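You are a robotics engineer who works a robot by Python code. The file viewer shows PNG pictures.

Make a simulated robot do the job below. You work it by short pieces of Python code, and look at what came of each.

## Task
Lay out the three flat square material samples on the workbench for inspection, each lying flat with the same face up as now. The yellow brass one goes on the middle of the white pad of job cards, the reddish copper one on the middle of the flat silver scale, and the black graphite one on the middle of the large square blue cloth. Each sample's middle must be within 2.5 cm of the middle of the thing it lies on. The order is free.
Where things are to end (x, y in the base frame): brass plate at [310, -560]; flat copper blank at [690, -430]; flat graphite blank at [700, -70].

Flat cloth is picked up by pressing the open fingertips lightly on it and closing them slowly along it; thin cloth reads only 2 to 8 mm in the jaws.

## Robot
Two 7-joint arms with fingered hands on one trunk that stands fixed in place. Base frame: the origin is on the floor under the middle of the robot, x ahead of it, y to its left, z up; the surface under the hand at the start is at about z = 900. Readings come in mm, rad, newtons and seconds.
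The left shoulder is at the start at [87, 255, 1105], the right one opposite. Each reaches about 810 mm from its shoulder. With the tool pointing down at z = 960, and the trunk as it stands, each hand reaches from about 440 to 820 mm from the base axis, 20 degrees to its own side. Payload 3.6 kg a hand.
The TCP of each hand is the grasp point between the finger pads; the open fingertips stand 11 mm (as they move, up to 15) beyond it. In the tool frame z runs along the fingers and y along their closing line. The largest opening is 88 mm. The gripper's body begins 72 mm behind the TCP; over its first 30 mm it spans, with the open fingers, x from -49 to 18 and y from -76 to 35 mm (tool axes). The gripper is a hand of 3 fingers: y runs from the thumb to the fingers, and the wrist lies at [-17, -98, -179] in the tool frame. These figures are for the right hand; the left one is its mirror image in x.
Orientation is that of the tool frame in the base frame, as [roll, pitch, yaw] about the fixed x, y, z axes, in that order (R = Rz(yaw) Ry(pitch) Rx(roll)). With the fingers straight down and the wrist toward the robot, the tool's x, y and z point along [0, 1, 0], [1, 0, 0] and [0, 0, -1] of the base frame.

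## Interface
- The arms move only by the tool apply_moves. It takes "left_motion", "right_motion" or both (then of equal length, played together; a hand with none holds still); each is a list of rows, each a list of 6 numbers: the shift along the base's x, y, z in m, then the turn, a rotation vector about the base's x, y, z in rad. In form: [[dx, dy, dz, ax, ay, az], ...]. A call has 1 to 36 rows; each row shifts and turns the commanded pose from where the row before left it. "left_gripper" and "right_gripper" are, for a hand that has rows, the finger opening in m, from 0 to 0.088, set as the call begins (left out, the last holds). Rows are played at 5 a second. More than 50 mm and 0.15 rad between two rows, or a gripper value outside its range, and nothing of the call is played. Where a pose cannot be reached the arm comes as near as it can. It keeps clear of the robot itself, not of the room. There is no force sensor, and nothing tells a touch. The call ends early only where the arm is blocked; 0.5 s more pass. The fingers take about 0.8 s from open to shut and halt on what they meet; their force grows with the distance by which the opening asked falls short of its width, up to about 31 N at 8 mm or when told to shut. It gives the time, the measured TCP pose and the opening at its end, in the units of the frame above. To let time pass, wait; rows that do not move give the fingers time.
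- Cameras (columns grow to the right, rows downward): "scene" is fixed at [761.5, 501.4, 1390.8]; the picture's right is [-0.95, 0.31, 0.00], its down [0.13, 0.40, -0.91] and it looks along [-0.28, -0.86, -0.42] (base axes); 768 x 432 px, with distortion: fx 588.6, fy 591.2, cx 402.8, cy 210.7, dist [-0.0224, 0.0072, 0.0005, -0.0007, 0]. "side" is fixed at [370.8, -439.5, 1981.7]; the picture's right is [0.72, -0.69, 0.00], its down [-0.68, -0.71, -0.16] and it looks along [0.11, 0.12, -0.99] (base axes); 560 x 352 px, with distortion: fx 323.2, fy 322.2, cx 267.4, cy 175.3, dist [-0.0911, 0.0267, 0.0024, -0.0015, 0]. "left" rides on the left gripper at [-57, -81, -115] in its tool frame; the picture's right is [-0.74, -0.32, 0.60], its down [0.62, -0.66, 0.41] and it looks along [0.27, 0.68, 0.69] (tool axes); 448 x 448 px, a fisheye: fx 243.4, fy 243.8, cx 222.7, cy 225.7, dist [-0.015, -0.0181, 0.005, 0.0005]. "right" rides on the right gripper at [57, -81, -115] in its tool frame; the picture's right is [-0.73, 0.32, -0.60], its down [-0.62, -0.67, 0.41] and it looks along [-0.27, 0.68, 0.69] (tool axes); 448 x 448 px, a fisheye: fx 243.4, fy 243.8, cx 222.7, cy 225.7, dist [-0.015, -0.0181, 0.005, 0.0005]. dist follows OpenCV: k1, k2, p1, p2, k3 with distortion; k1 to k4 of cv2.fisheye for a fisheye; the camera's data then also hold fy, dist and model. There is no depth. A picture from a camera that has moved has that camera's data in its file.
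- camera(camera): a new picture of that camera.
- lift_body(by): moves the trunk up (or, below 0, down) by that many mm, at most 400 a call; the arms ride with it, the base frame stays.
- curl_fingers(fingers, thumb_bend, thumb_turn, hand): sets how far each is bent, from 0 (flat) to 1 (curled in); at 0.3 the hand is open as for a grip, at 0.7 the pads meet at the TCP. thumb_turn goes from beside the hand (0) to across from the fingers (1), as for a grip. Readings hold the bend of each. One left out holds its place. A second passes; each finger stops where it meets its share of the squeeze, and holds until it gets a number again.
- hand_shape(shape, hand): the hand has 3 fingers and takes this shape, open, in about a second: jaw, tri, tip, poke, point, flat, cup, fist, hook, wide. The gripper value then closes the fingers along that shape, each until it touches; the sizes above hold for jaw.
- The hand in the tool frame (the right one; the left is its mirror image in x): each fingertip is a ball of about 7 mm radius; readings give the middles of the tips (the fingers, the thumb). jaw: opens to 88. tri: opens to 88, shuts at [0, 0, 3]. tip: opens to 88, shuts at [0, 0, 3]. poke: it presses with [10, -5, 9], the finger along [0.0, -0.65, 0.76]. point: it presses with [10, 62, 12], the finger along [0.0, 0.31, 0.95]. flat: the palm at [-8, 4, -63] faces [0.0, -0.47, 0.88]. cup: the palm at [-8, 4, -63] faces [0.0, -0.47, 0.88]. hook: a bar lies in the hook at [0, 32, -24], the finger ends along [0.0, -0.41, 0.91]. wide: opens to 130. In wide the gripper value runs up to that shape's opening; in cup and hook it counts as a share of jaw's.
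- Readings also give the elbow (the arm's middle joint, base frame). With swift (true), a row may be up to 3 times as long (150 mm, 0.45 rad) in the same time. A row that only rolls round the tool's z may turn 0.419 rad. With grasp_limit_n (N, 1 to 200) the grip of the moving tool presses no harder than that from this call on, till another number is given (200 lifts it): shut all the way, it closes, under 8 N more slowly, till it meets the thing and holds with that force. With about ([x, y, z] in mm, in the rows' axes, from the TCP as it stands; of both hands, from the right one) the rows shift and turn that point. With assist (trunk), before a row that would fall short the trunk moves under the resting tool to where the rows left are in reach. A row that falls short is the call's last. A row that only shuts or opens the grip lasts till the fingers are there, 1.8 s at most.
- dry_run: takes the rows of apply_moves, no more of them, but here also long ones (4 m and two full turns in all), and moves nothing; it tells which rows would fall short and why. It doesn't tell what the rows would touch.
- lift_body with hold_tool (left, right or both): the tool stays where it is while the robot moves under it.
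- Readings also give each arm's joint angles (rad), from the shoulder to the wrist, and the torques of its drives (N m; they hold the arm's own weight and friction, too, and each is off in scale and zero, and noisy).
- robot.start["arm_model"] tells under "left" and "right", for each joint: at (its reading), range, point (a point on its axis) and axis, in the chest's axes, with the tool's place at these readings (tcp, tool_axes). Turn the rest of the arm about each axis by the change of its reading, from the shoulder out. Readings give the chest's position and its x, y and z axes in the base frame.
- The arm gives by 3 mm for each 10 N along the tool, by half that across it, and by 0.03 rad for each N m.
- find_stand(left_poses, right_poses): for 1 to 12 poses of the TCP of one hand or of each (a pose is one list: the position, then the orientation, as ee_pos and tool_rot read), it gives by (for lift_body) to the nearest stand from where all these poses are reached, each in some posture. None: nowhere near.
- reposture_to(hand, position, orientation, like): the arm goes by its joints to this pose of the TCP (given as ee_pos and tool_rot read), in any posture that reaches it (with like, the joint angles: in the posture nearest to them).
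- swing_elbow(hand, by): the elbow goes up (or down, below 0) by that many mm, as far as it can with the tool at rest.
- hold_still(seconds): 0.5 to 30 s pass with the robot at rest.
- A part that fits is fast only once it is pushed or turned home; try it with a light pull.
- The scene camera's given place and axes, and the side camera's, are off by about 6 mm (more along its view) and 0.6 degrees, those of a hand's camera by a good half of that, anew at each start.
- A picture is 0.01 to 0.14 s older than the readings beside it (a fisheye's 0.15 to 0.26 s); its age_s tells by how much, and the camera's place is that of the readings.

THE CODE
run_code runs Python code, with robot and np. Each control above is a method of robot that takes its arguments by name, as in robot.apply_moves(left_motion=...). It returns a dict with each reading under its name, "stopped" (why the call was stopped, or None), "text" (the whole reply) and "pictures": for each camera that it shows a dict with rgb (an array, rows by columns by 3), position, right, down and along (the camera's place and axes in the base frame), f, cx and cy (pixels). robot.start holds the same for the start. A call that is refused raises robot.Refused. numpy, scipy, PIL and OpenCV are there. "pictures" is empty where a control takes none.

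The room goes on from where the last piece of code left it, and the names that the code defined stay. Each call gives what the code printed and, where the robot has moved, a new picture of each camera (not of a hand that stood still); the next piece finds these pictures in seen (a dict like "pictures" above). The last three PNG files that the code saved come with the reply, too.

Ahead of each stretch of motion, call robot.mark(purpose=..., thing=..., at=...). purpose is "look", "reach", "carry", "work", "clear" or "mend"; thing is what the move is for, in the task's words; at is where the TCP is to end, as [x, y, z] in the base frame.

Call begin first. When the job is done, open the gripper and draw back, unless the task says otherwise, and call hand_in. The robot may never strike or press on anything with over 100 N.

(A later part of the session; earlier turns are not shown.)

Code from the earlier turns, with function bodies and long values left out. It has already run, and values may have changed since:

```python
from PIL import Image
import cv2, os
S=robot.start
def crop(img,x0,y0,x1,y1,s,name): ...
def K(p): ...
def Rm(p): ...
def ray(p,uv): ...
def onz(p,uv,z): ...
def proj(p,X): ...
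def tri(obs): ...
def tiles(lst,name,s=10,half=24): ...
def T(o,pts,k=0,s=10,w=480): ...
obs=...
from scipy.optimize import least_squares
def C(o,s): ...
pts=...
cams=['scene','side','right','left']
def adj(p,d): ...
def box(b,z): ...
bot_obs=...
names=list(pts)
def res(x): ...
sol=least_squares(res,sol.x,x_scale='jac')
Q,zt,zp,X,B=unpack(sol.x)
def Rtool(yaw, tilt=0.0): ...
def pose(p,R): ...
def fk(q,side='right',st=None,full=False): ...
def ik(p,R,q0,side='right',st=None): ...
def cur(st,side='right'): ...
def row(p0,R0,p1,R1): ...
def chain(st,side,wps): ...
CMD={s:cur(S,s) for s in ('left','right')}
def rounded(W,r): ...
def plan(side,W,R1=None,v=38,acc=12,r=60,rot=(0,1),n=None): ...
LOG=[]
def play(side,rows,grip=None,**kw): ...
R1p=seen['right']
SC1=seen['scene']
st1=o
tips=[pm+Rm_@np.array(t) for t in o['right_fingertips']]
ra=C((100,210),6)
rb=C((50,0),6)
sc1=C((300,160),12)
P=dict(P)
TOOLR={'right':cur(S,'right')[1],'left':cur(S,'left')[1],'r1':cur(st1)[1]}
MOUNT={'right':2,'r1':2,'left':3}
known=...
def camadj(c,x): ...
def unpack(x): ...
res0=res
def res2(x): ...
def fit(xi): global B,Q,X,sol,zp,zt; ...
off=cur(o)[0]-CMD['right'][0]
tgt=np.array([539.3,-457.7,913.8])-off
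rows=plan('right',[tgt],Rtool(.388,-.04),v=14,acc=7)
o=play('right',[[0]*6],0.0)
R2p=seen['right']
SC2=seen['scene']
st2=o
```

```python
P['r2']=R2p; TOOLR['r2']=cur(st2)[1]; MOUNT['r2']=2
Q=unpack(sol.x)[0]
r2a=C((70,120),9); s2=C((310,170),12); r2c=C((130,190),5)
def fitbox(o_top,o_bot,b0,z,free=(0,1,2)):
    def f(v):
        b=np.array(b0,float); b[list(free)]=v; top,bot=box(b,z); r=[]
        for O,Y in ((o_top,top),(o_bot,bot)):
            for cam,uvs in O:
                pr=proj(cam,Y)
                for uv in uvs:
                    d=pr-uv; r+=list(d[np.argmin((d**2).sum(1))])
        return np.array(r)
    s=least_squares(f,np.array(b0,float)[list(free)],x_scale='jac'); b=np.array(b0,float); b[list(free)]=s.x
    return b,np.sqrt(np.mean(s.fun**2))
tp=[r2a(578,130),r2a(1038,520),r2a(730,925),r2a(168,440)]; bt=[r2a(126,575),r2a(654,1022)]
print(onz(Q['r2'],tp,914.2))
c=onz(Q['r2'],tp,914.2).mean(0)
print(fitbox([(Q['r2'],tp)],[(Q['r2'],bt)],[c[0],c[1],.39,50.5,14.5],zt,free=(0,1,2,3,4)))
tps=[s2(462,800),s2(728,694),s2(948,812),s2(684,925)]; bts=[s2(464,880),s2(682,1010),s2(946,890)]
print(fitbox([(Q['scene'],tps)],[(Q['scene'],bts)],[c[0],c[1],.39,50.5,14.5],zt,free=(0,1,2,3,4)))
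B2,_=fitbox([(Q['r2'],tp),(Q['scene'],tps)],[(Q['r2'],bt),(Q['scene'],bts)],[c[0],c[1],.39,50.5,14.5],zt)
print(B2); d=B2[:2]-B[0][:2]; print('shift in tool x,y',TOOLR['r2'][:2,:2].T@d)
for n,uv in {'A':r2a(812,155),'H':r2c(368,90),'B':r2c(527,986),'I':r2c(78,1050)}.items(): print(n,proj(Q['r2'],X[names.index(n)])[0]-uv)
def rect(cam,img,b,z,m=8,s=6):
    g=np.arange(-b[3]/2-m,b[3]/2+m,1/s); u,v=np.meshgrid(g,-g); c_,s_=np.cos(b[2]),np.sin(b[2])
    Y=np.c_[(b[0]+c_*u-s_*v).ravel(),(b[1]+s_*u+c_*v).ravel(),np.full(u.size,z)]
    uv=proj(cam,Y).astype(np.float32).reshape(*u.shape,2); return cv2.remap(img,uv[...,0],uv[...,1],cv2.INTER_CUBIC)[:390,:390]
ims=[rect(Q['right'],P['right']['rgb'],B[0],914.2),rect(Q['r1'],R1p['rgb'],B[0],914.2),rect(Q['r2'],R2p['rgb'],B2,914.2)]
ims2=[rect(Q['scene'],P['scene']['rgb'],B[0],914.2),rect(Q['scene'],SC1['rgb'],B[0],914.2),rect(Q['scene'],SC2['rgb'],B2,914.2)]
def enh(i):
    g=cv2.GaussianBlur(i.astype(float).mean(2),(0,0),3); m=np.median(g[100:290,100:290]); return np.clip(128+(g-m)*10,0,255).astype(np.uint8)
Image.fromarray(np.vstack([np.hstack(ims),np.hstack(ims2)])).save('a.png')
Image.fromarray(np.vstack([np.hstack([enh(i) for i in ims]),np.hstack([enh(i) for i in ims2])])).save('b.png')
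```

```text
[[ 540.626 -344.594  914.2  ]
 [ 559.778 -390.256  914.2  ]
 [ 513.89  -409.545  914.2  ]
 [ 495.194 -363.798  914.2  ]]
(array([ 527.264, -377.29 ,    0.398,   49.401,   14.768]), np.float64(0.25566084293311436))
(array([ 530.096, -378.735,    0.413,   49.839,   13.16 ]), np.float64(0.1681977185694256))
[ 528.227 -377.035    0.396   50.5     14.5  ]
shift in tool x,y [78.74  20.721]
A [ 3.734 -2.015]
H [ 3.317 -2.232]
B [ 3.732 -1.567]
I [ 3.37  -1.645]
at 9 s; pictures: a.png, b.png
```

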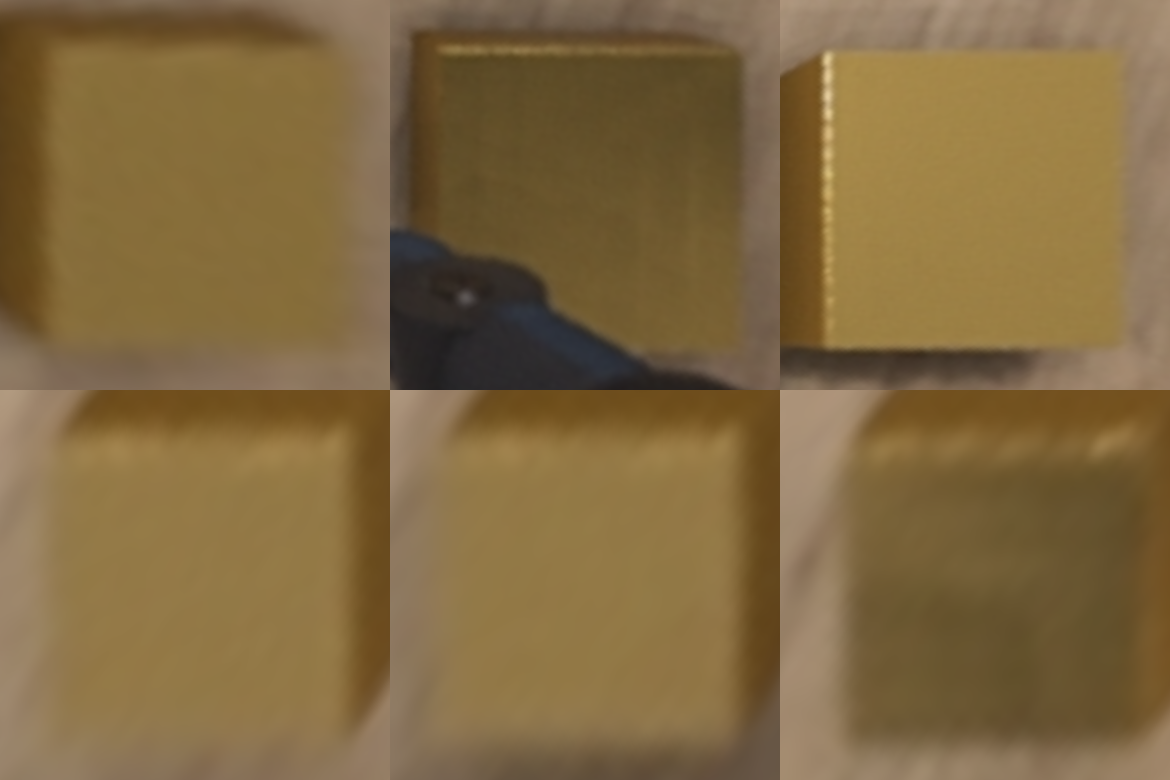

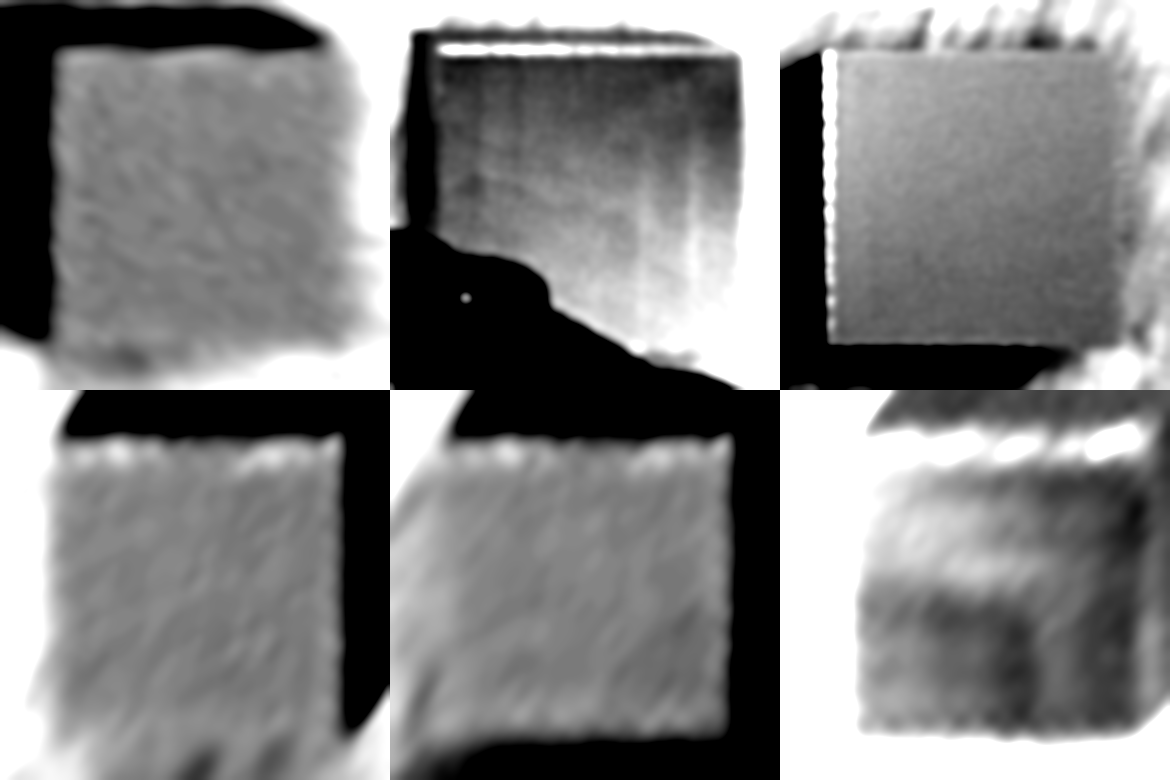

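```python
pm,Rm_=cur(st2); tips2=[pm+Rm_@np.array(t) for t in st2['right_fingertips']]
print('scene tips pred',(proj(Q['scene'],tips2)-[310,170]+.5)*12)
print('hand tips pred',(proj(Q['r2'],tips2)-[130,190]+.5)*5)
print({k:v for k,v in R2p.items() if k!='rgb'})
print('cam in tool',Rm_.T@(R2p['position']-pm), Rm_.T@np.array([R2p['right'],R2p['down'],R2p['along']]).T)
p1_,R1_=cur(st1);print('cam in tool 1',R1_.T@(R1p['position']-p1_), R1_.T@np.array([R1p['right'],R1p['down'],R1p['along']]).T)
crop(R2p['rgb'],60,0,260,160,6,'a.png')
nw=robot.camera(camera='right')['pictures']['right']; print(np.abs(nw['rgb'].astype(float)-R2p['rgb']).mean(), cv2.phaseCorrelate(nw['rgb'].mean(2),R2p['rgb'].mean(2)))
for st in (S,st1,LOG[1],st2): print(fk(st['right_joint angles'],st=st)[0]-np.array(st['right_ee_pos']))
```

```text
scene tips pred [[552.655 614.543]
 [467.125 570.903]
 [536.641 575.892]]
hand tips pred [[387.398 345.871]
 [509.271 436.085]
 [443.795 429.008]]
{'position': array([ 437.4, -436.5, 1025.7]), 'right': array([ 0.554, -0.563,  0.613]), 'down': array([-0.359, -0.826, -0.434]), 'along': array([ 0.751,  0.02 , -0.66 ]), 'f': 243.4, 'cx': 222.7, 'cy': 225.7, 'fy': 243.8, 'dist': array([-0.015, -0.018,  0.005,  0.001]), 'model': 'fisheye', 'age_s': 0.176}
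cam in tool [  56.983  -80.744 -112.686] [[-0.734 -0.624 -0.267]
 [ 0.319 -0.664  0.676]
 [-0.599  0.411  0.687]]
cam in tool 1 [  56.918  -79.785 -115.361] [[-0.733 -0.625 -0.266]
 [ 0.32  -0.663  0.677]
 [-0.6    0.411  0.686]]
4.232812167835885 ((-0.0022247953477858573, 0.00024923027024215116), 0.9908932456481131)
[-2.049  1.969  3.3  ]
[-3.247  1.869  3.026]
[-2.51   1.491  2.81 ]
[-2.615  0.736  2.245]
at 9 s; pictures: a.png
```

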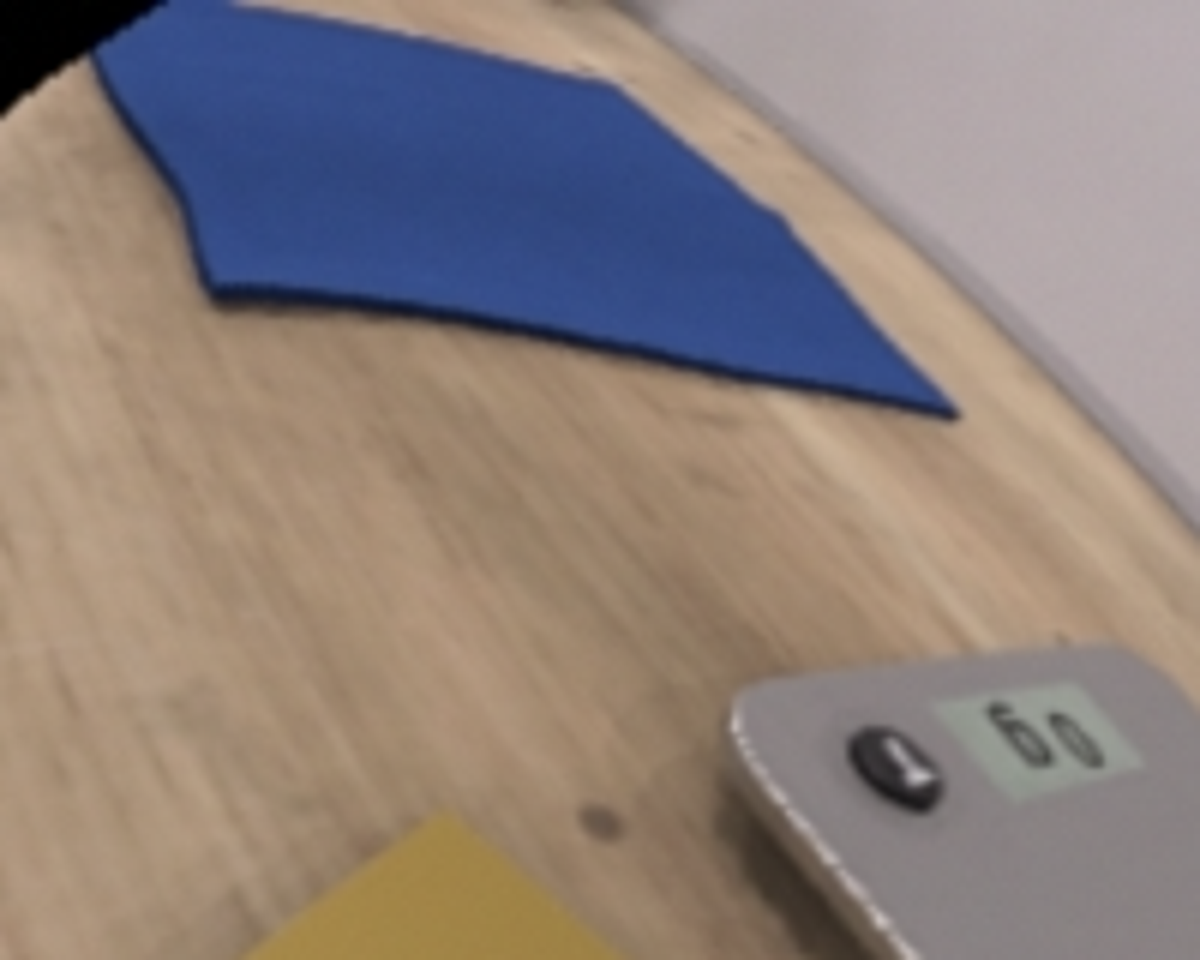

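```python
r2b=C((60,0),6)
for n,uv in {'A':r2a(812,155),'H':r2c(368,90),'B':r2c(527,986),'I':r2c(78,1050),'F':r2b(1063,639),'c1':r2b(214,287),'c2':r2b(960,411),'c3':r2b(612,84),'btn':r2b(896,766),'disp0':r2b(1075,740)}.items(): pts[n][1]['r2']=uv
obs['copper']['r2']=np.array([r2c(824,669),r2c(952,812),r2c(880,1025),r2c(737,902)]); bot_obs['copper']['r2']=np.array([r2c(732,688),r2c(636,905),r2c(790,1027)])
EE={'right':cur(S,'right')[0],'left':cur(S,'left')[0],'r1':cur(st1)[0],'r2':cur(st2)[0]}
def tie(pic,st,side):
    q=dict(pic); p,R=cur(st,side); q['position']=p+R@np.array([57 if side=='right' else -57,-81,-115.]); return q
for c,st,sd_ in [('right',S,'right'),('left',S,'left'),('r1',st1,'right'),('r2',st2,'right')]:
    print(c,TOOLR[c].T@(np.array(P[c]['position'])-EE[c])); P[c]=tie(P[c],st,sd_)
known+= [('scene',tips2[0],s2(548,622),.7)]
NB=len(sol.x); hv=['right','left','r1','r2']
def unpack(x):
    Q={c:camadj(c,x) for c in P}
    for i,c in enumerate(hv): Q[c]=adj(Q[c],x[NB+6*i:NB+6*i+6])
    X=x[26:26+3*len(names)].reshape(-1,3); B=x[26+3*len(names):NB].reshape(3,5)
    return Q,x[24],x[25],X,B
res1=res2
def res2(x): return np.r_[res1(x),(x[NB:].reshape(-1,6)/np.array([.8,.8,.8,.0015,.0015,.0015])).ravel()]
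fit(np.r_[sol.x,np.zeros(24)]); print(sol.x[NB:].reshape(-1,6))
B2,e=fitbox([(Q['r2'],tp),(Q['scene'],tps)],[(Q['r2'],bt),(Q['scene'],bts)],[528,-377,.39,B[0][3],B[0][4]],zt); print(B2,e)
```

```text
right [  57.511  -78.999 -115.396]
left [ -56.555  -82.494 -114.282]
r1 [  56.918  -79.785 -115.361]
r2 [  56.983  -80.744 -112.686]
rms 0.5559069935413371 max 2.165891613885057 zt 899.800295725198 0.819900312977615 zp 911.1885847021626
[[-2.043 -4.08  -2.518  0.001 -0.004 -0.006]
 [-2.349 -1.122  1.555  0.001  0.002  0.002]
 [ 0.18  -1.927 -3.07  -0.001 -0.002  0.003]
 [-0.824  1.387  1.084  0.001  0.002 -0.002]]
[[ 538.611 -458.342    0.39    50.543   14.591]
 [ 550.374 -553.422    0.167   43.335   18.687]
 [ 473.7   -137.482    0.516   43.038   18.545]]
pad [ 308.317 -557.964  911.189] cloth [696.33  -68.971 903.971] [904.506 904.135 905.757 901.485] btn,disp [[ 627.446 -348.783  918.698]
 [ 692.237 -343.835  917.723]]
[[-0.024 -0.319  0.938 -0.001 -0.001  0.   ]
 [ 0.128 -0.082 -0.105  0.     0.     0.   ]
 [-0.607  0.123 -0.059  0.     0.001  0.001]
 [ 0.264  0.122 -0.374 -0.    -0.    -0.003]]
[ 530.387 -376.558    0.401   50.543   14.591] 0.487356338524208
at 9 s; pictures: none, as the robot has not moved
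```

```python
CMD['right']=(cur(st2)[0],CMD['right'][1])
robot.mark(purpose='mend',thing='brass plate',at=[530.4,-376.6,912])
rows=plan('right',[[537,-450,962],[532.5,-375,956]],Rtool(.403),v=28,r=45)
o=play('right',rows,.074); st3=o
```

```text
t 10.6 rows 7 stopped None cmd [ 532.5 -375.   956. ] meas [ 533.1 -373.4  955.4] roterr [ 0.004 -0.001 -0.004] open 72.5
  tips [[10.5, 43.7, 3.2], [-10.0, 44.4, 3.3], [-0.3, -45.0, 2.2]] q [-0.499, 1.92, 0.606, 1.897, 1.695, -0.745, 0.169] tau [5.03, 5.3, 5.85, -2.59, -0.13, 0.42, -0.01] elbow [185.1, -541.2, 1181.9] chest [73.1, -1.4, 1104.5]
at 11 s; pictures: scene, right, side
```

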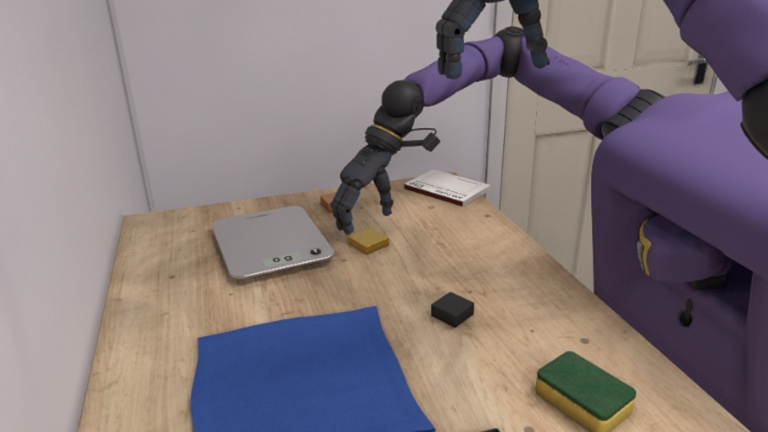

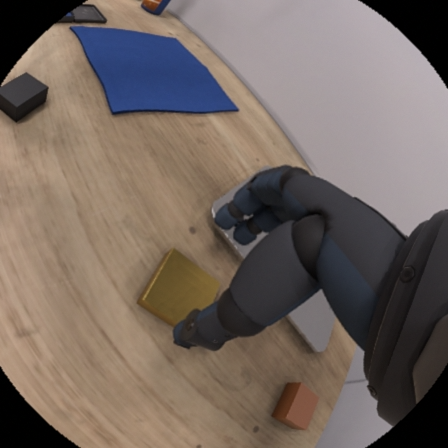

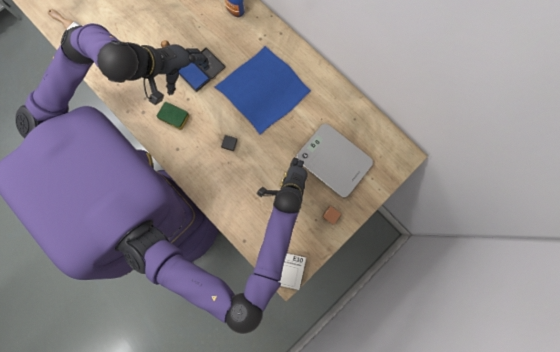

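```python
R3p=seen['right']
stack=[R3p['rgb'].astype(float)]+[robot.camera(camera='right')['pictures']['right']['rgb'].astype(float) for _ in range(7)]
R3avg=np.mean(stack,0)
def handcam(pic,st,side='right'):
    i=2 if side=='right' else 3; d=sol.x[6*i:6*i+6]; R=cur(st,side)[1]
    return adj(tie(pic,st,side),np.r_[R@d[:3],R@d[3:]])
Q3=handcam(R3p,st3)
a=rect(Q['r1'],R1p['rgb'].astype(np.float32),B[0],zt+B[0][4]); b=rect(Q3,R3avg.astype(np.float32),B2,zt+B[0][4])
def hp(i,s=2.5,g=14):
    x=i.mean(2); m=np.zeros_like(x); m[62:338,56:338]=1; m*= (i[...,0]-i[...,2]>35)
    m=cv2.erode(m,np.ones((11,11)))
    lo=cv2.GaussianBlur(x*m,(0,0),25)/(cv2.GaussianBlur(m,(0,0),25)+1e-6); hi=cv2.GaussianBlur(x*m,(0,0),s)/(cv2.GaussianBlur(m,(0,0),s)+1e-6)
    return (hi-lo)*m
ha,hb=hp(a),hp(b)
def up(i): return cv2.resize(i,None,fx=1.6,fy=1.6,interpolation=cv2.INTER_CUBIC)
Image.fromarray(up(np.clip(np.hstack([a,b])*1.7,0,255).astype(np.uint8))).save('a.png')
Image.fromarray(up(np.clip(128+25*np.hstack([ha,hb]),0,255).astype(np.uint8))).save('b.png')
```

```text
at 11 s; pictures: a.png, b.png
```

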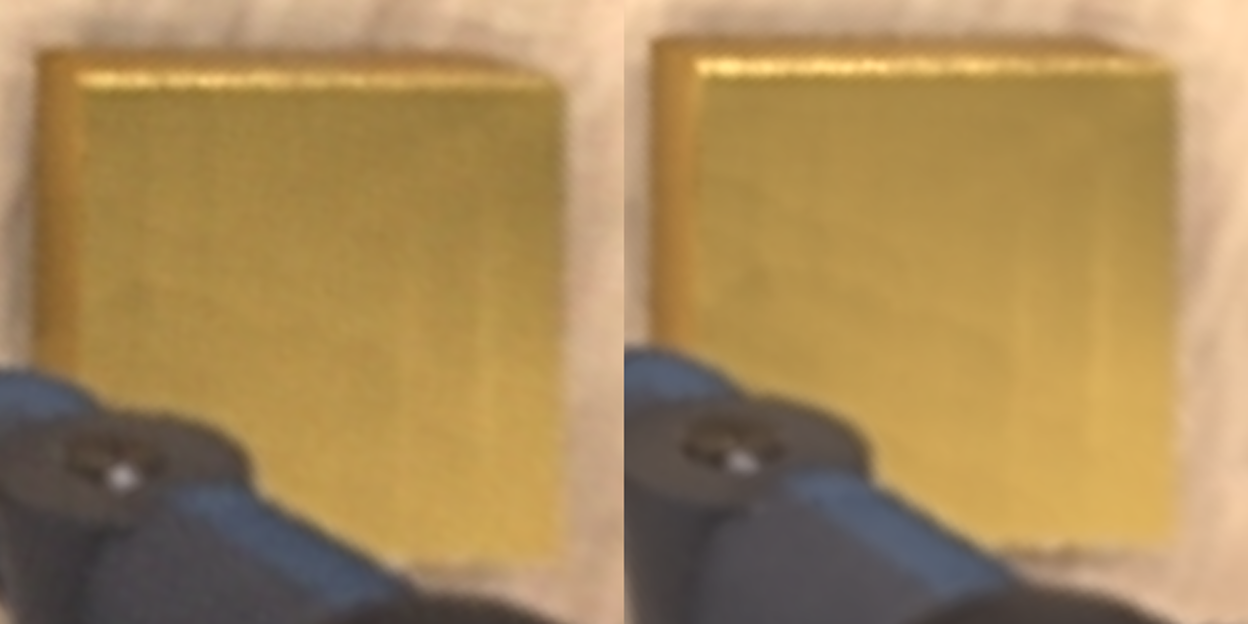

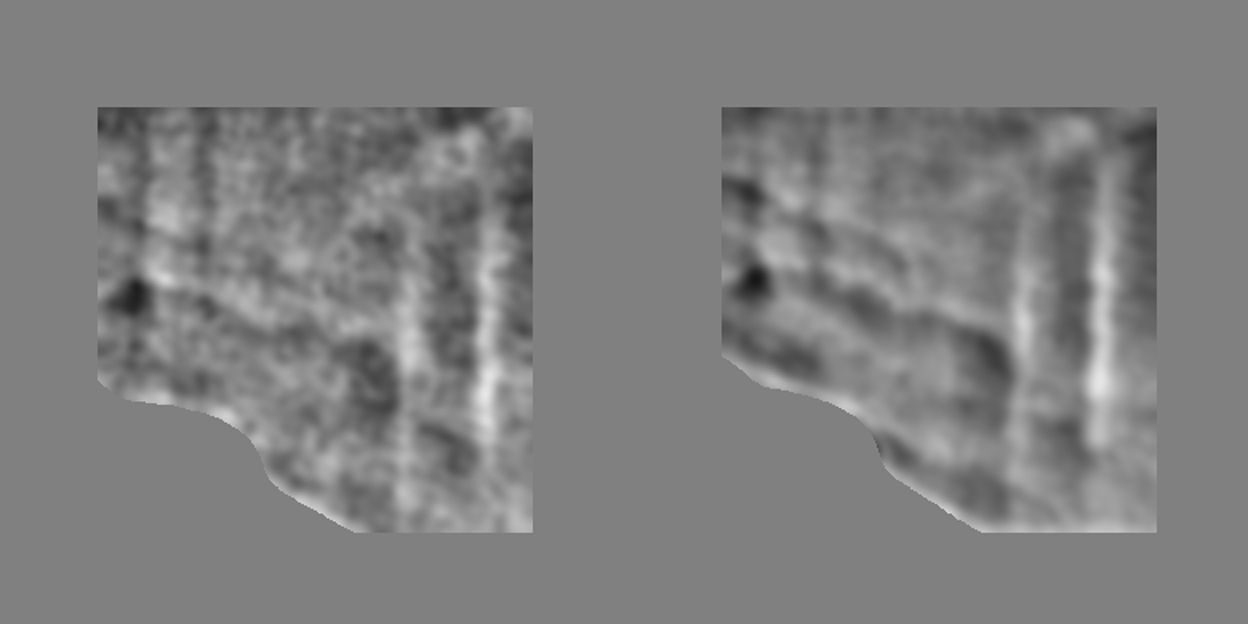

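```python
print([list(l['pictures']) for l in LOG])
CMD['right']=(cur(st3)[0],CMD['right'][1])
robot.mark(purpose='reach',thing='brass plate',at=[529.5,-376,913])
rows=plan('right',[[529.5,-376,912]],Rtool(.401,-.03),v=14,acc=7)
o=play('right',rows); st4=o
```

```text
[[], [], [], []]
t 12.1 rows 6 stopped None cmd [ 529.5 -376.   912. ] meas [ 528.7 -377.9  912.1] roterr [-0.004  0.003 -0.002] open 72.5
  tips [[10.5, 43.7, 3.2], [-10.0, 44.4, 3.3], [-0.3, -45.0, 2.2]] q [-0.565, 1.89, 0.55, 1.927, 1.576, -0.623, 0.216] tau [4.93, 5.35, 5.76, -2.46, -0.24, 0.41, 0.01] elbow [182.5, -546.1, 1167.4] chest [73.1, -1.5, 1104.5]
at 12 s; pictures: scene, right, side
```

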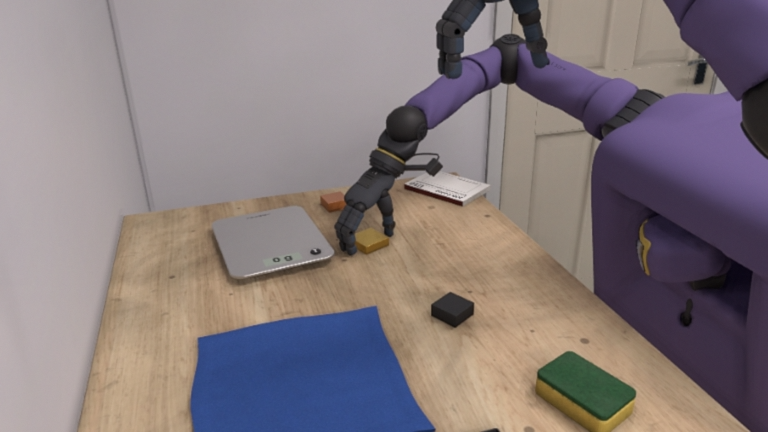

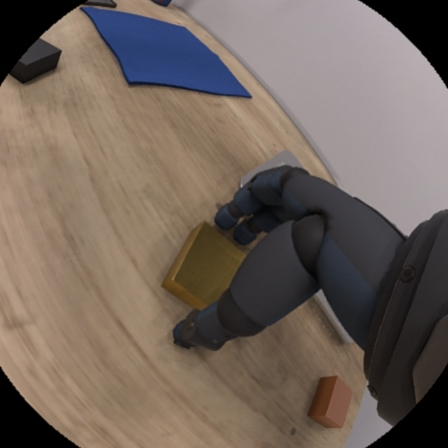

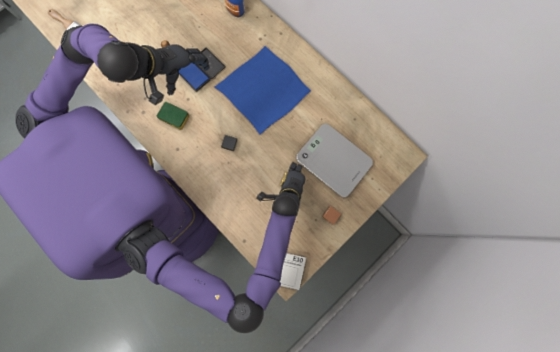

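```python
o=play('right',[[0]*6],0.0,grasp_limit_n=16); st5=o
pc=robot.camera(camera='scene')['pictures']['scene']; crop(pc['rgb'],320,190,420,270,10,'a.png')
```

```text
t 13.6 rows 1 stopped None cmd [ 529.5 -376.   912. ] meas [ 528.3 -377.1  914.2] roterr [-0.004  0.004 -0.002] open 46.3
  tips [[10.0, 31.3, 3.9], [-10.6, 31.1, 3.8], [-0.2, -30.9, 3.8]] q [-0.564, 1.892, 0.552, 1.925, 1.58, -0.627, 0.215] tau [4.96, 5.27, 5.3, -1.96, -0.07, 0.39, -0.04] elbow [182.5, -546.1, 1167.4] chest [72.8, -1.4, 1104.5]
at 14 s; pictures: scene, right, side, a.png
```

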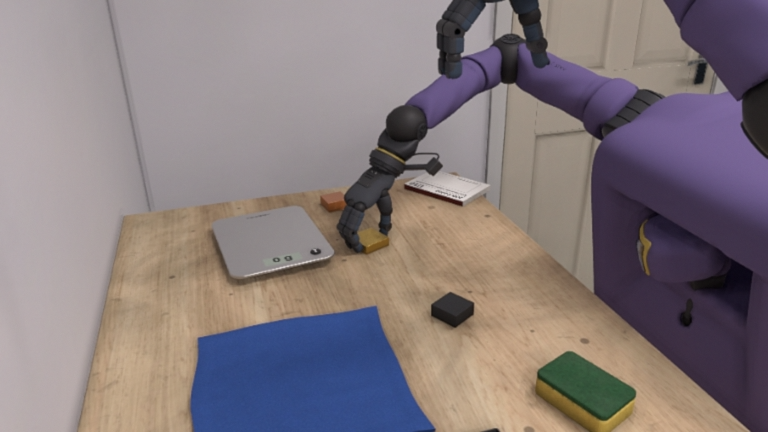

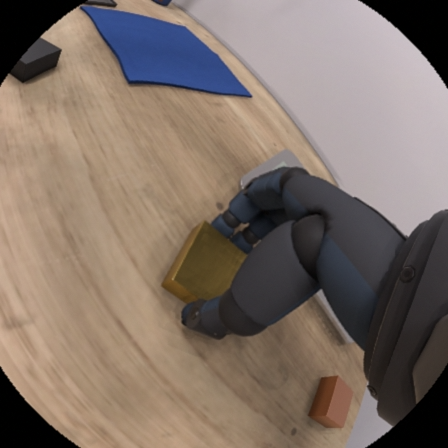

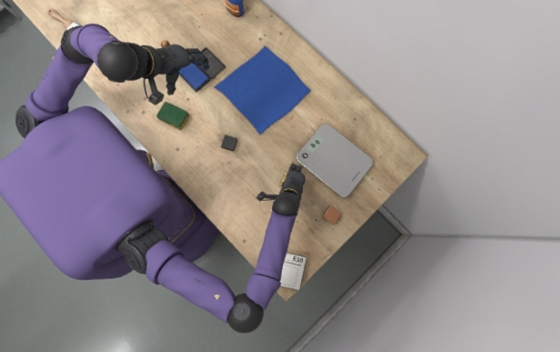

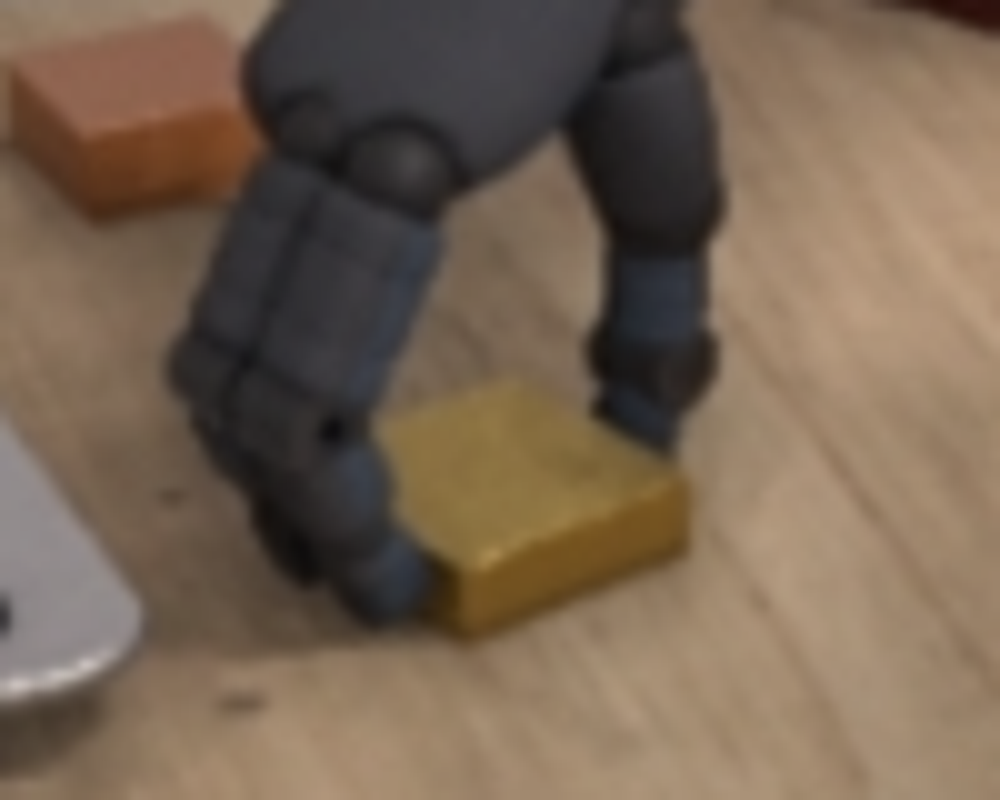

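```python
def fkc(st,side='right'):
    return fk(st[side+'_joint angles'],side,st)[0]
for l in LOG: print((fkc(l)-np.array(l['right_ee_pos'])).round(1))
CMD['right']=(np.array([528.7,-377.2,913.0]),CMD['right'][1])
rows=plan('right',[[528.7,-377.2,975],[309.5,-558,975],[309.5,-558,943]],Rtool(.5,-.03),v=34,acc=9,r=50,rot=(.15,.85))
print(len(rows),robot.dry_run(right_motion=rows)['text'])
robot.mark(purpose='carry',thing='brass plate',at=[309.5,-558,925])
o=play('right',rows); st6=o
pc=robot.camera(camera='scene')['pictures']['scene']; crop(pc['rgb'],395,130,505,220,10,'a.png')
```

```text
[-3.2  1.9  3. ]
[-2.5  1.5  2.8]
[-2.6  0.7  2.2]
[-2.3  1.6  3.4]
[-2.1  2.3  3.1]
[-1.6  1.4  2.3]
15 every row is in reach
right fingertips at the last pose, as now bent (base frame): [[332.0, -535.0, 938.0], [342.0, -552.0, 938.0], [282.0, -573.0, 937.0]]
t 17.1 rows 15 stopped None cmd [ 309.5 -558.   943. ] meas [ 310.  -558.8  940.7] roterr [-0.001 -0.001 -0.006] open 44.7
  tips [[9.8, 29.6, 4.0], [-10.7, 30.0, 4.2], [-0.2, -30.9, 3.8]] q [-0.325, 0.909, 1.208, 1.932, 1.609, -1.74, -0.625] tau [0.26, 8.9, 4.9, 2.22, 0.51, 0.56, 0.06] elbow [16.7, -516.3, 948.3] chest [72.8, -2.5, 1102.3]
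at 17 s; pictures: scene, right, side, a.png
```

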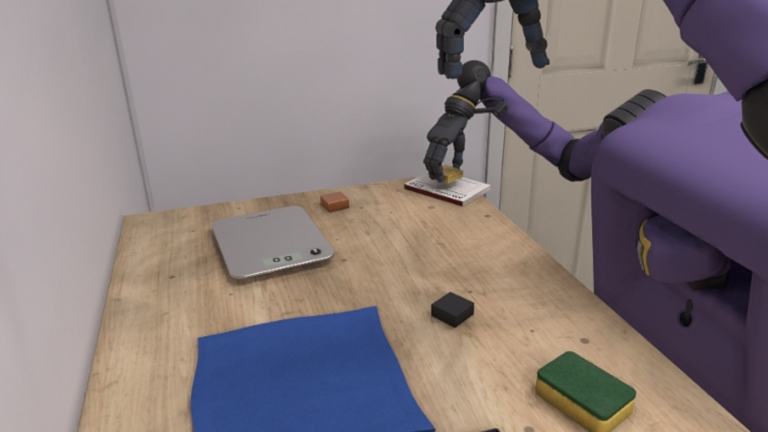

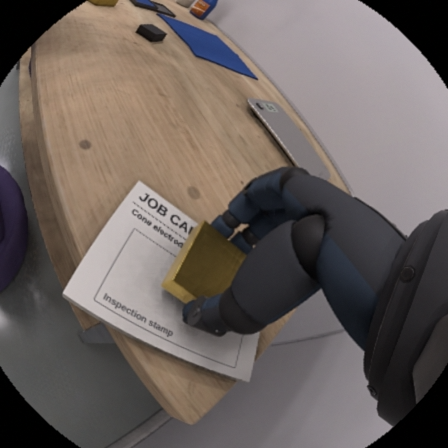

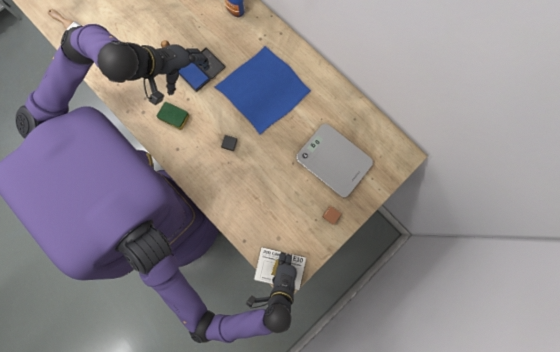

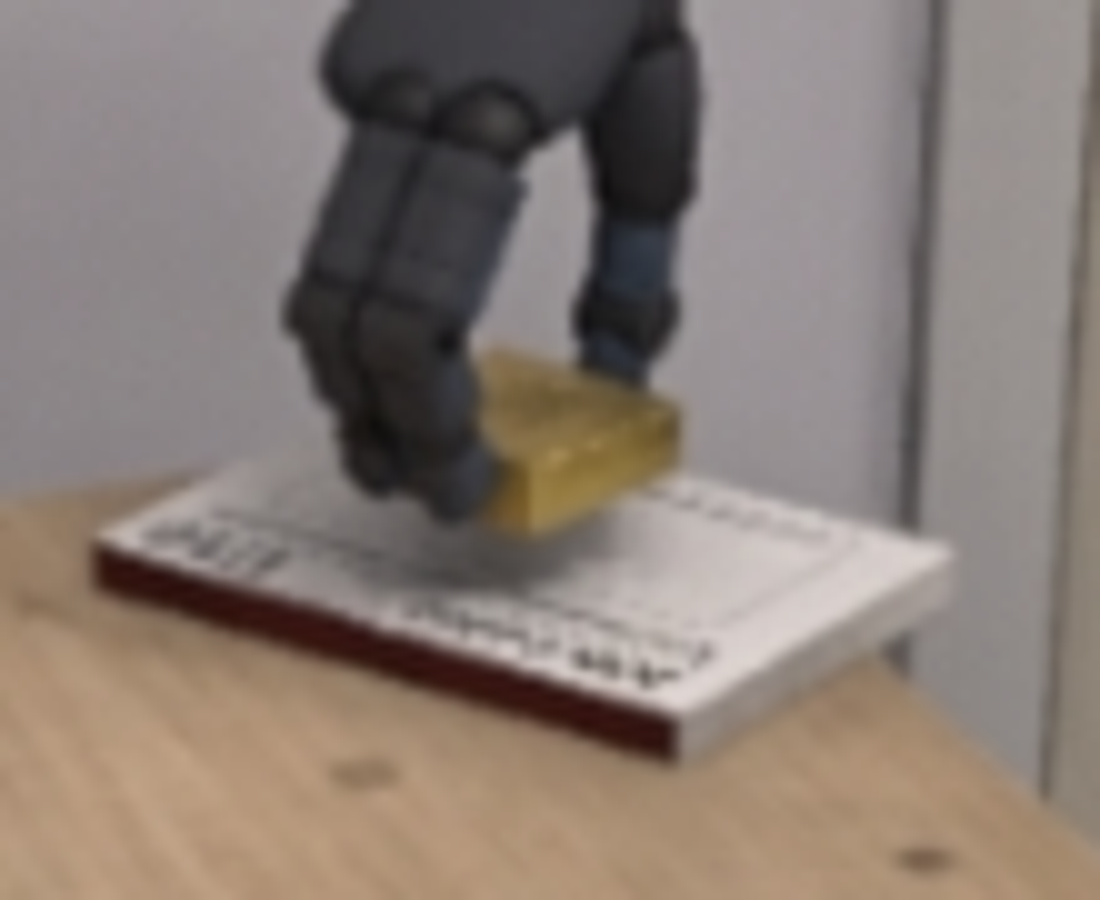

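```python
Q6=handcam(seen['right'],st6)
cs=onz(Q6,[(139,181),(63,294),(250,381)],911.3); padc=(cs[0]+cs[2])/2
print(cs,padc,np.linalg.norm(cs[0]-cs[1]),np.linalg.norm(cs[2]-cs[1]), (fkc(st6)-np.array(st6['right_ee_pos'])).round(1))
assert np.linalg.norm(padc[:2]-[309.5,-558])<6
CMD['right']=(np.array([310,-558.6,941.3]),CMD['right'][1])
rows=plan('right',[[309.5,-558.3,924]],v=7,acc=5)
o=play('right',rows); st7=o
print((fkc(o)-np.array(o['right_ee_pos'])).round(1))
pc=robot.camera(camera='scene')['pictures']['scene']; crop(pc['rgb'],395,130,505,220,10,'a.png')
```

```text
[[ 309.718 -470.237  911.3  ]
 [ 223.103 -527.023  911.3  ]
 [ 303.905 -648.821  911.3  ]] [ 306.812 -559.529  911.3  ] 103.57064275449807 146.16273392206912 [-2.1  1.6  1.5]
t 18.1 rows 4 stopped None cmd [ 309.5 -558.3  924. ] meas [ 310.3 -556.6  924.4] roterr [-0.002 -0.002 -0.006] open 43.4
  tips [[9.8, 29.6, 4.0], [-10.7, 30.0, 4.2], [0.2, -30.7, 2.3]] q [-0.33, 0.873, 1.185, 1.941, 1.587, -1.716, -0.651] tau [-0.59, 8.58, 4.78, 2.71, 0.45, 0.32, 0.12] elbow [7.5, -510.5, 938.7] chest [72.8, -2.4, 1102.3]
[-3.   1.   2.2]
at 18 s; pictures: scene, right, side, a.png
```

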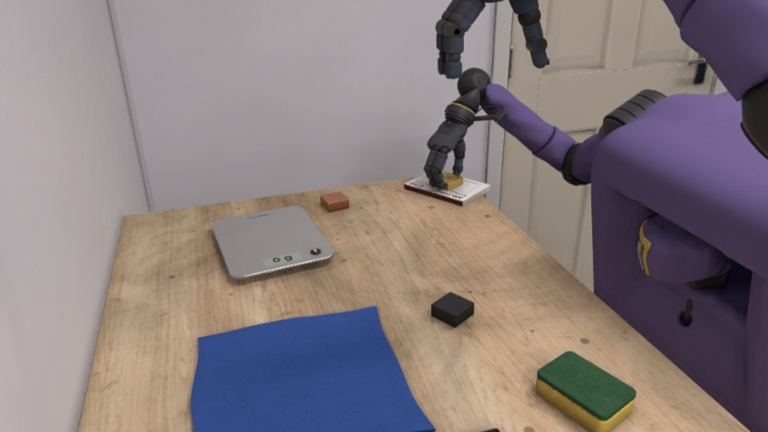

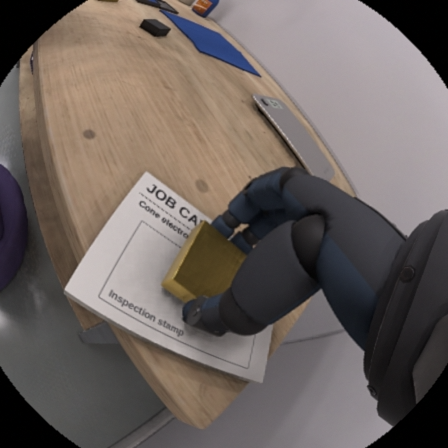

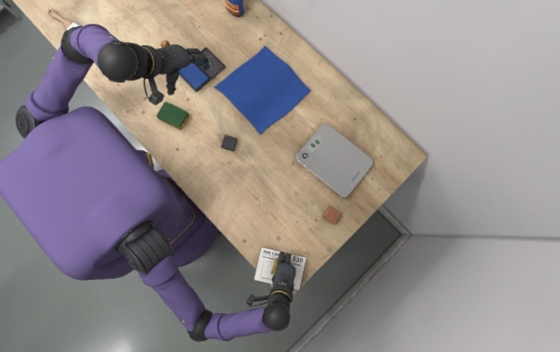

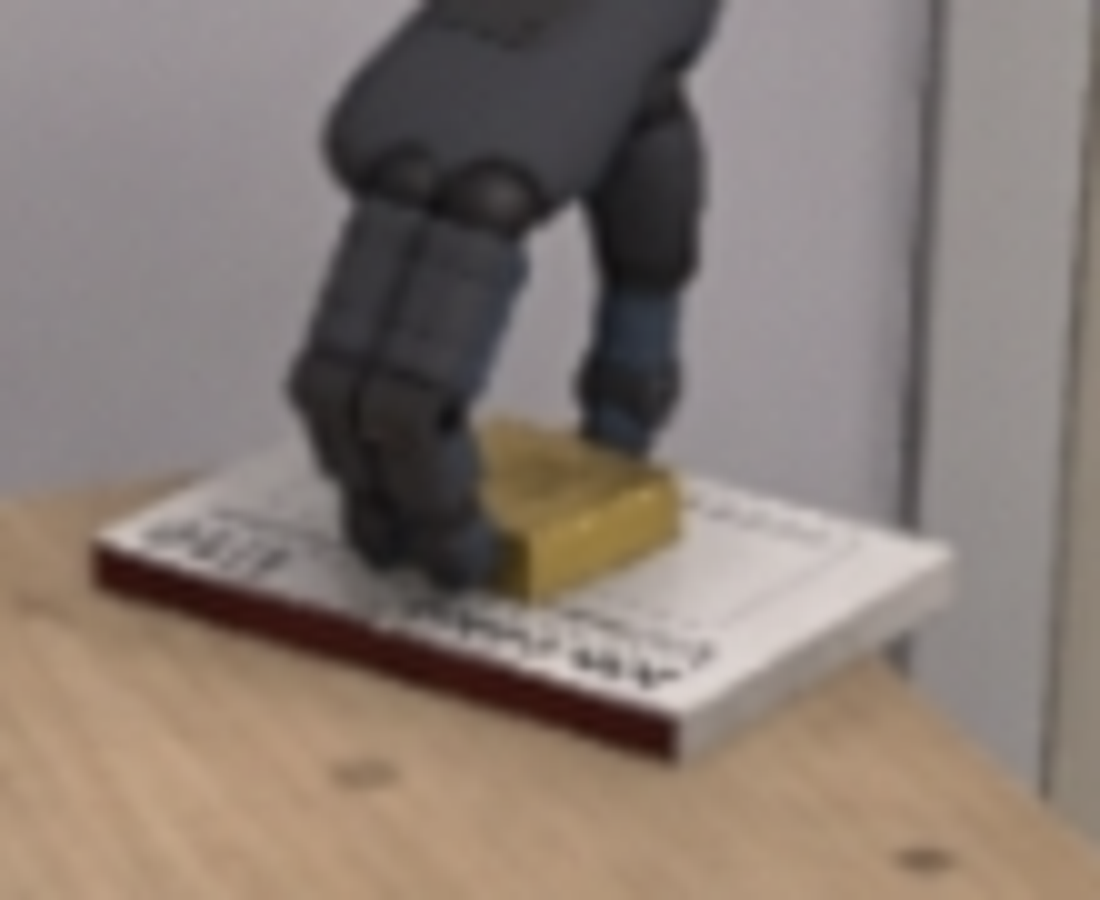

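```python
robot.mark(purpose='clear',thing='brass plate',at=[309.5,-558.3,970])
o=play('right',[[0]*6],.068)
CMD['right']=(np.array([309.8,-557.5,924.2]),CMD['right'][1])
rows=plan('right',[[309.8,-557.5,985],[550.5,-553.3,985],[550.5,-553.3,955]],Rtool(.17,-.03),v=38,acc=12,r=45,rot=(.2,.85))
d=robot.dry_run(right_motion=rows)['text']; print(len(rows),d); assert d.startswith('every') and o['right_opening']>60
robot.mark(purpose='reach',thing='flat copper blank',at=[550.5,-553.3,914])
o=play('right',rows); st8=o
```

```text
t 19.4 rows 1 stopped None cmd [ 309.5 -558.3  924. ] meas [ 308.1 -556.1  923.2] roterr [-0.002  0.001 -0.007] open 69.9
  tips [[10.2, 40.6, 3.7], [-10.2, 40.7, 3.6], [-0.3, -44.0, 2.0]] q [-0.332, 0.871, 1.183, 1.941, 1.585, -1.714, -0.653] tau [-0.19, 7.87, 4.2, 2.17, 0.25, 0.33, 0.07] elbow [7.5, -510.5, 938.7] chest [72.6, -2.1, 1102.3]
12 every row is in reach
right fingertips at the last pose, as now bent (base frame): [[588.0, -537.0, 952.0], [592.0, -557.0, 952.0], [506.0, -561.0, 951.0]]
t 22.1 rows 12 stopped None cmd [ 550.5 -553.3  955. ] meas [ 551.4 -554.2  956.5] roterr [-0.004  0.002  0.002] open 67.9
  tips [[10.0, 41.8, 4.3], [-9.6, 42.5, 3.5], [0.0, -43.7, 2.4]] q [-0.436, 1.805, 0.531, 1.445, 1.915, -0.829, -0.239] tau [5.02, 7.89, 5.71, -1.82, -0.12, 0.36, 0.12] elbow [160.8, -557.7, 1151.4] chest [74.8, -1.7, 1099.5]
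at 22 s; pictures: scene, right, side
```

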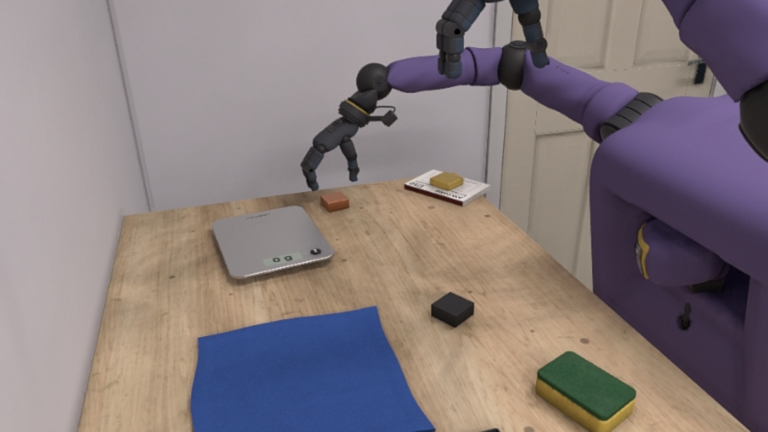

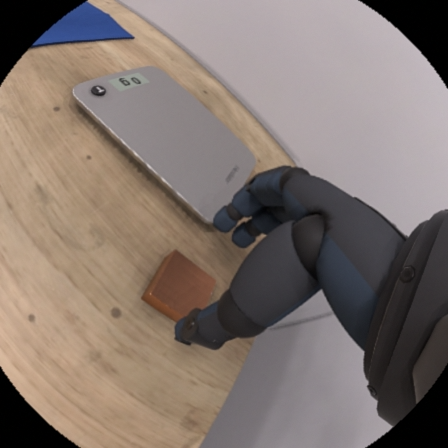

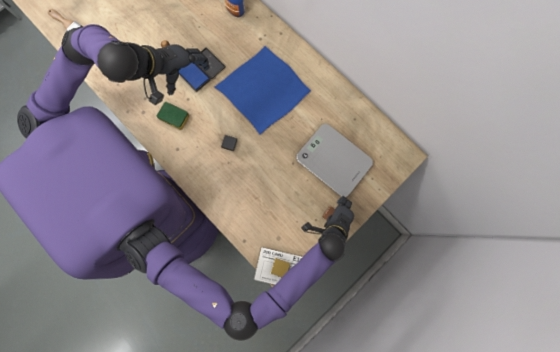

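```python
R8p=seen['right']; Q8=handcam(R8p,st8)
def overlay(cam,img,polys,x0,y0,x1,y1,s,name):
    im=np.array(Image.fromarray(img[y0:y1,x0:x1]).resize(((x1-x0)*s,(y1-y0)*s),Image.BICUBIC))
    for pl in polys:
        for u in (proj(cam,pl)-[x0,y0]+.5)*s: cv2.circle(im,(int(u[0]),int(u[1])),3,(0,255,0),-1)
    Image.fromarray(im).save(name)
overlay(Q8,R8p['rgb'],list(box(B[1],zt)),110,220,250,360,7,'a.png')
def topview(cam,img,x0,x1,y0,y1,z,s=3):
    gx=np.arange(x1,x0,-1/s); gy=np.arange(y1,y0,-1/s); YY,XX=np.meshgrid(gy,gx)
    uv=proj(cam,np.c_[XX.ravel(),YY.ravel(),np.full(XX.size,z)]).astype(np.float32).reshape(*XX.shape,2)
    im=cv2.remap(img,uv[...,0],uv[...,1],cv2.INTER_CUBIC); return im
ims=[topview(c,i,580,800,-560,-300,917.8,2) for c,i in [(Q8,R8p['rgb']),(Q['side'],P['side']['rgb']),(Q['scene'],P['scene']['rgb'])]]
for im in ims: cv2.drawMarker(im,(int((-300+429)*2),int((800-691)*2)),(255,0,0),cv2.MARKER_CROSS,20)
Image.fromarray(np.hstack(ims)).save('b.png')
print((fkc(st8)-np.array(st8['right_ee_pos'])).round(1))
```

```text
[-2.4  2.4  4.5]
at 22 s; pictures: a.png, b.png
```

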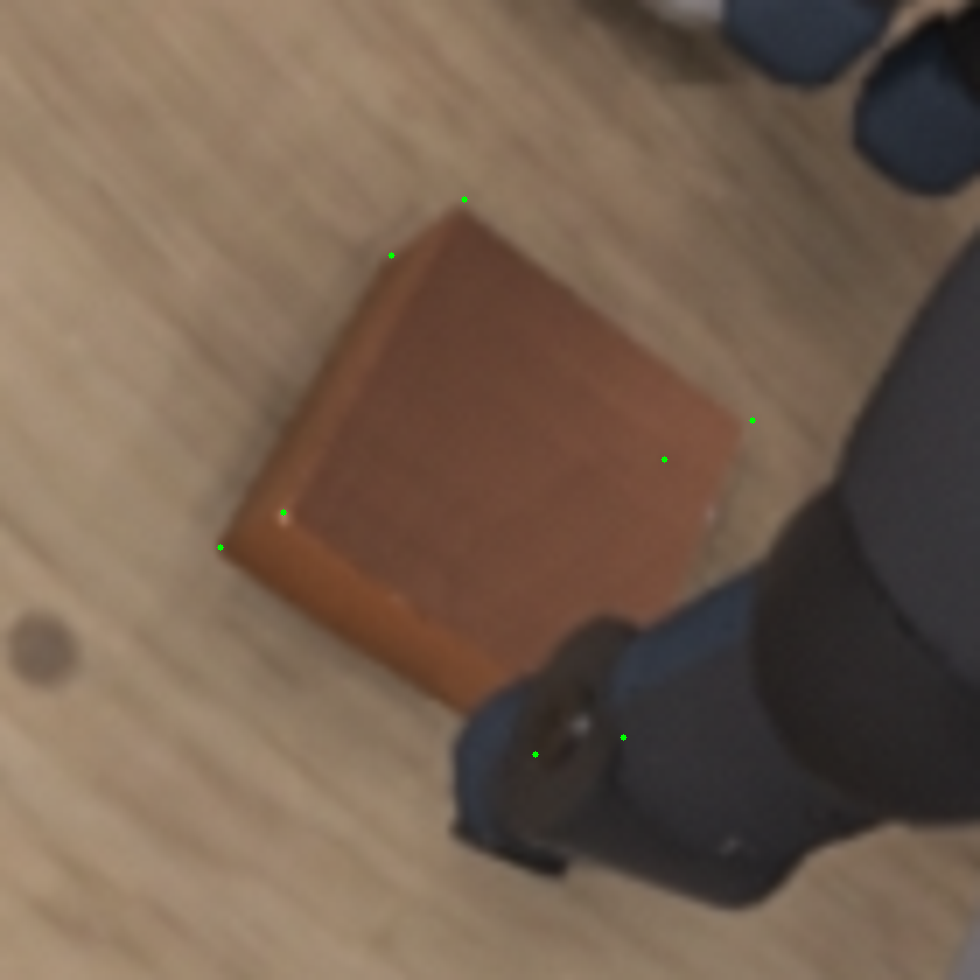

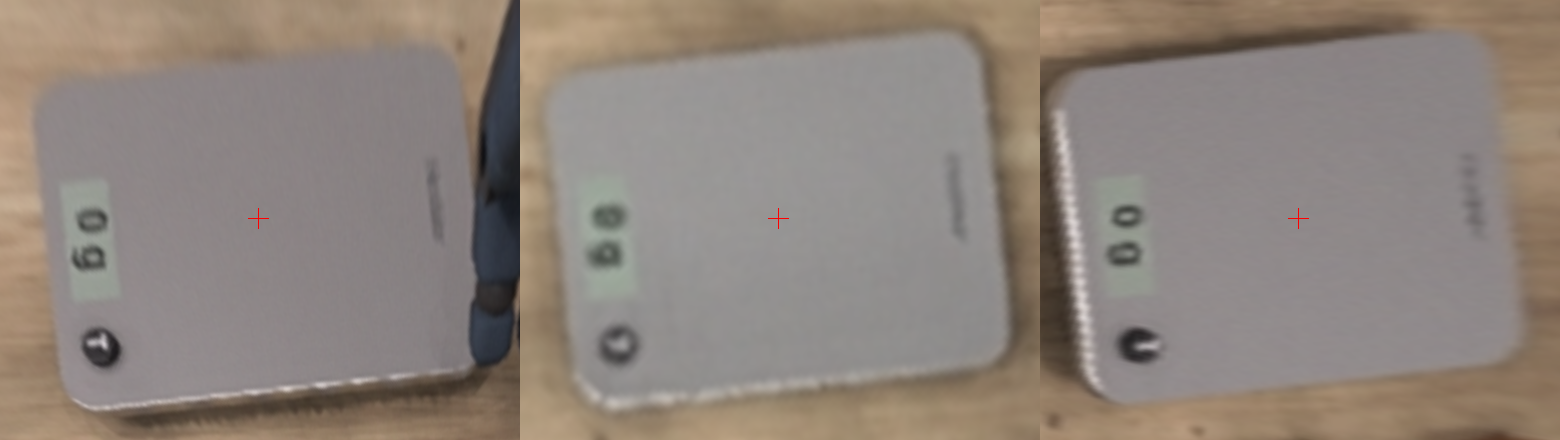

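```python
CMD['right']=(np.array([551.2,-553.8,957.3]),CMD['right'][1])
rows=plan('right',[[550.4,-553.4,913.5]],v=14,acc=7)
o=play('right',rows); st9=o
print((fkc(o)-np.array(o['right_ee_pos'])).round(1))
```

```text
t 23.7 rows 6 stopped None cmd [ 550.4 -553.4  913.5] meas [ 548.5 -553.2  912.4] roterr [-0.002  0.002  0.002] open 67.8
  tips [[10.0, 41.8, 4.3], [-9.6, 42.5, 3.5], [0.0, -43.7, 2.4]] q [-0.529, 1.792, 0.504, 1.461, 1.923, -0.709, -0.26] tau [4.16, 7.93, 5.44, -2.64, 0.04, 0.24, 0.0] elbow [159.4, -557.3, 1143.1] chest [74.6, -1.6, 1099.5]
[-1.9  1.4  2.9]
at 24 s; pictures: scene, right, side
```

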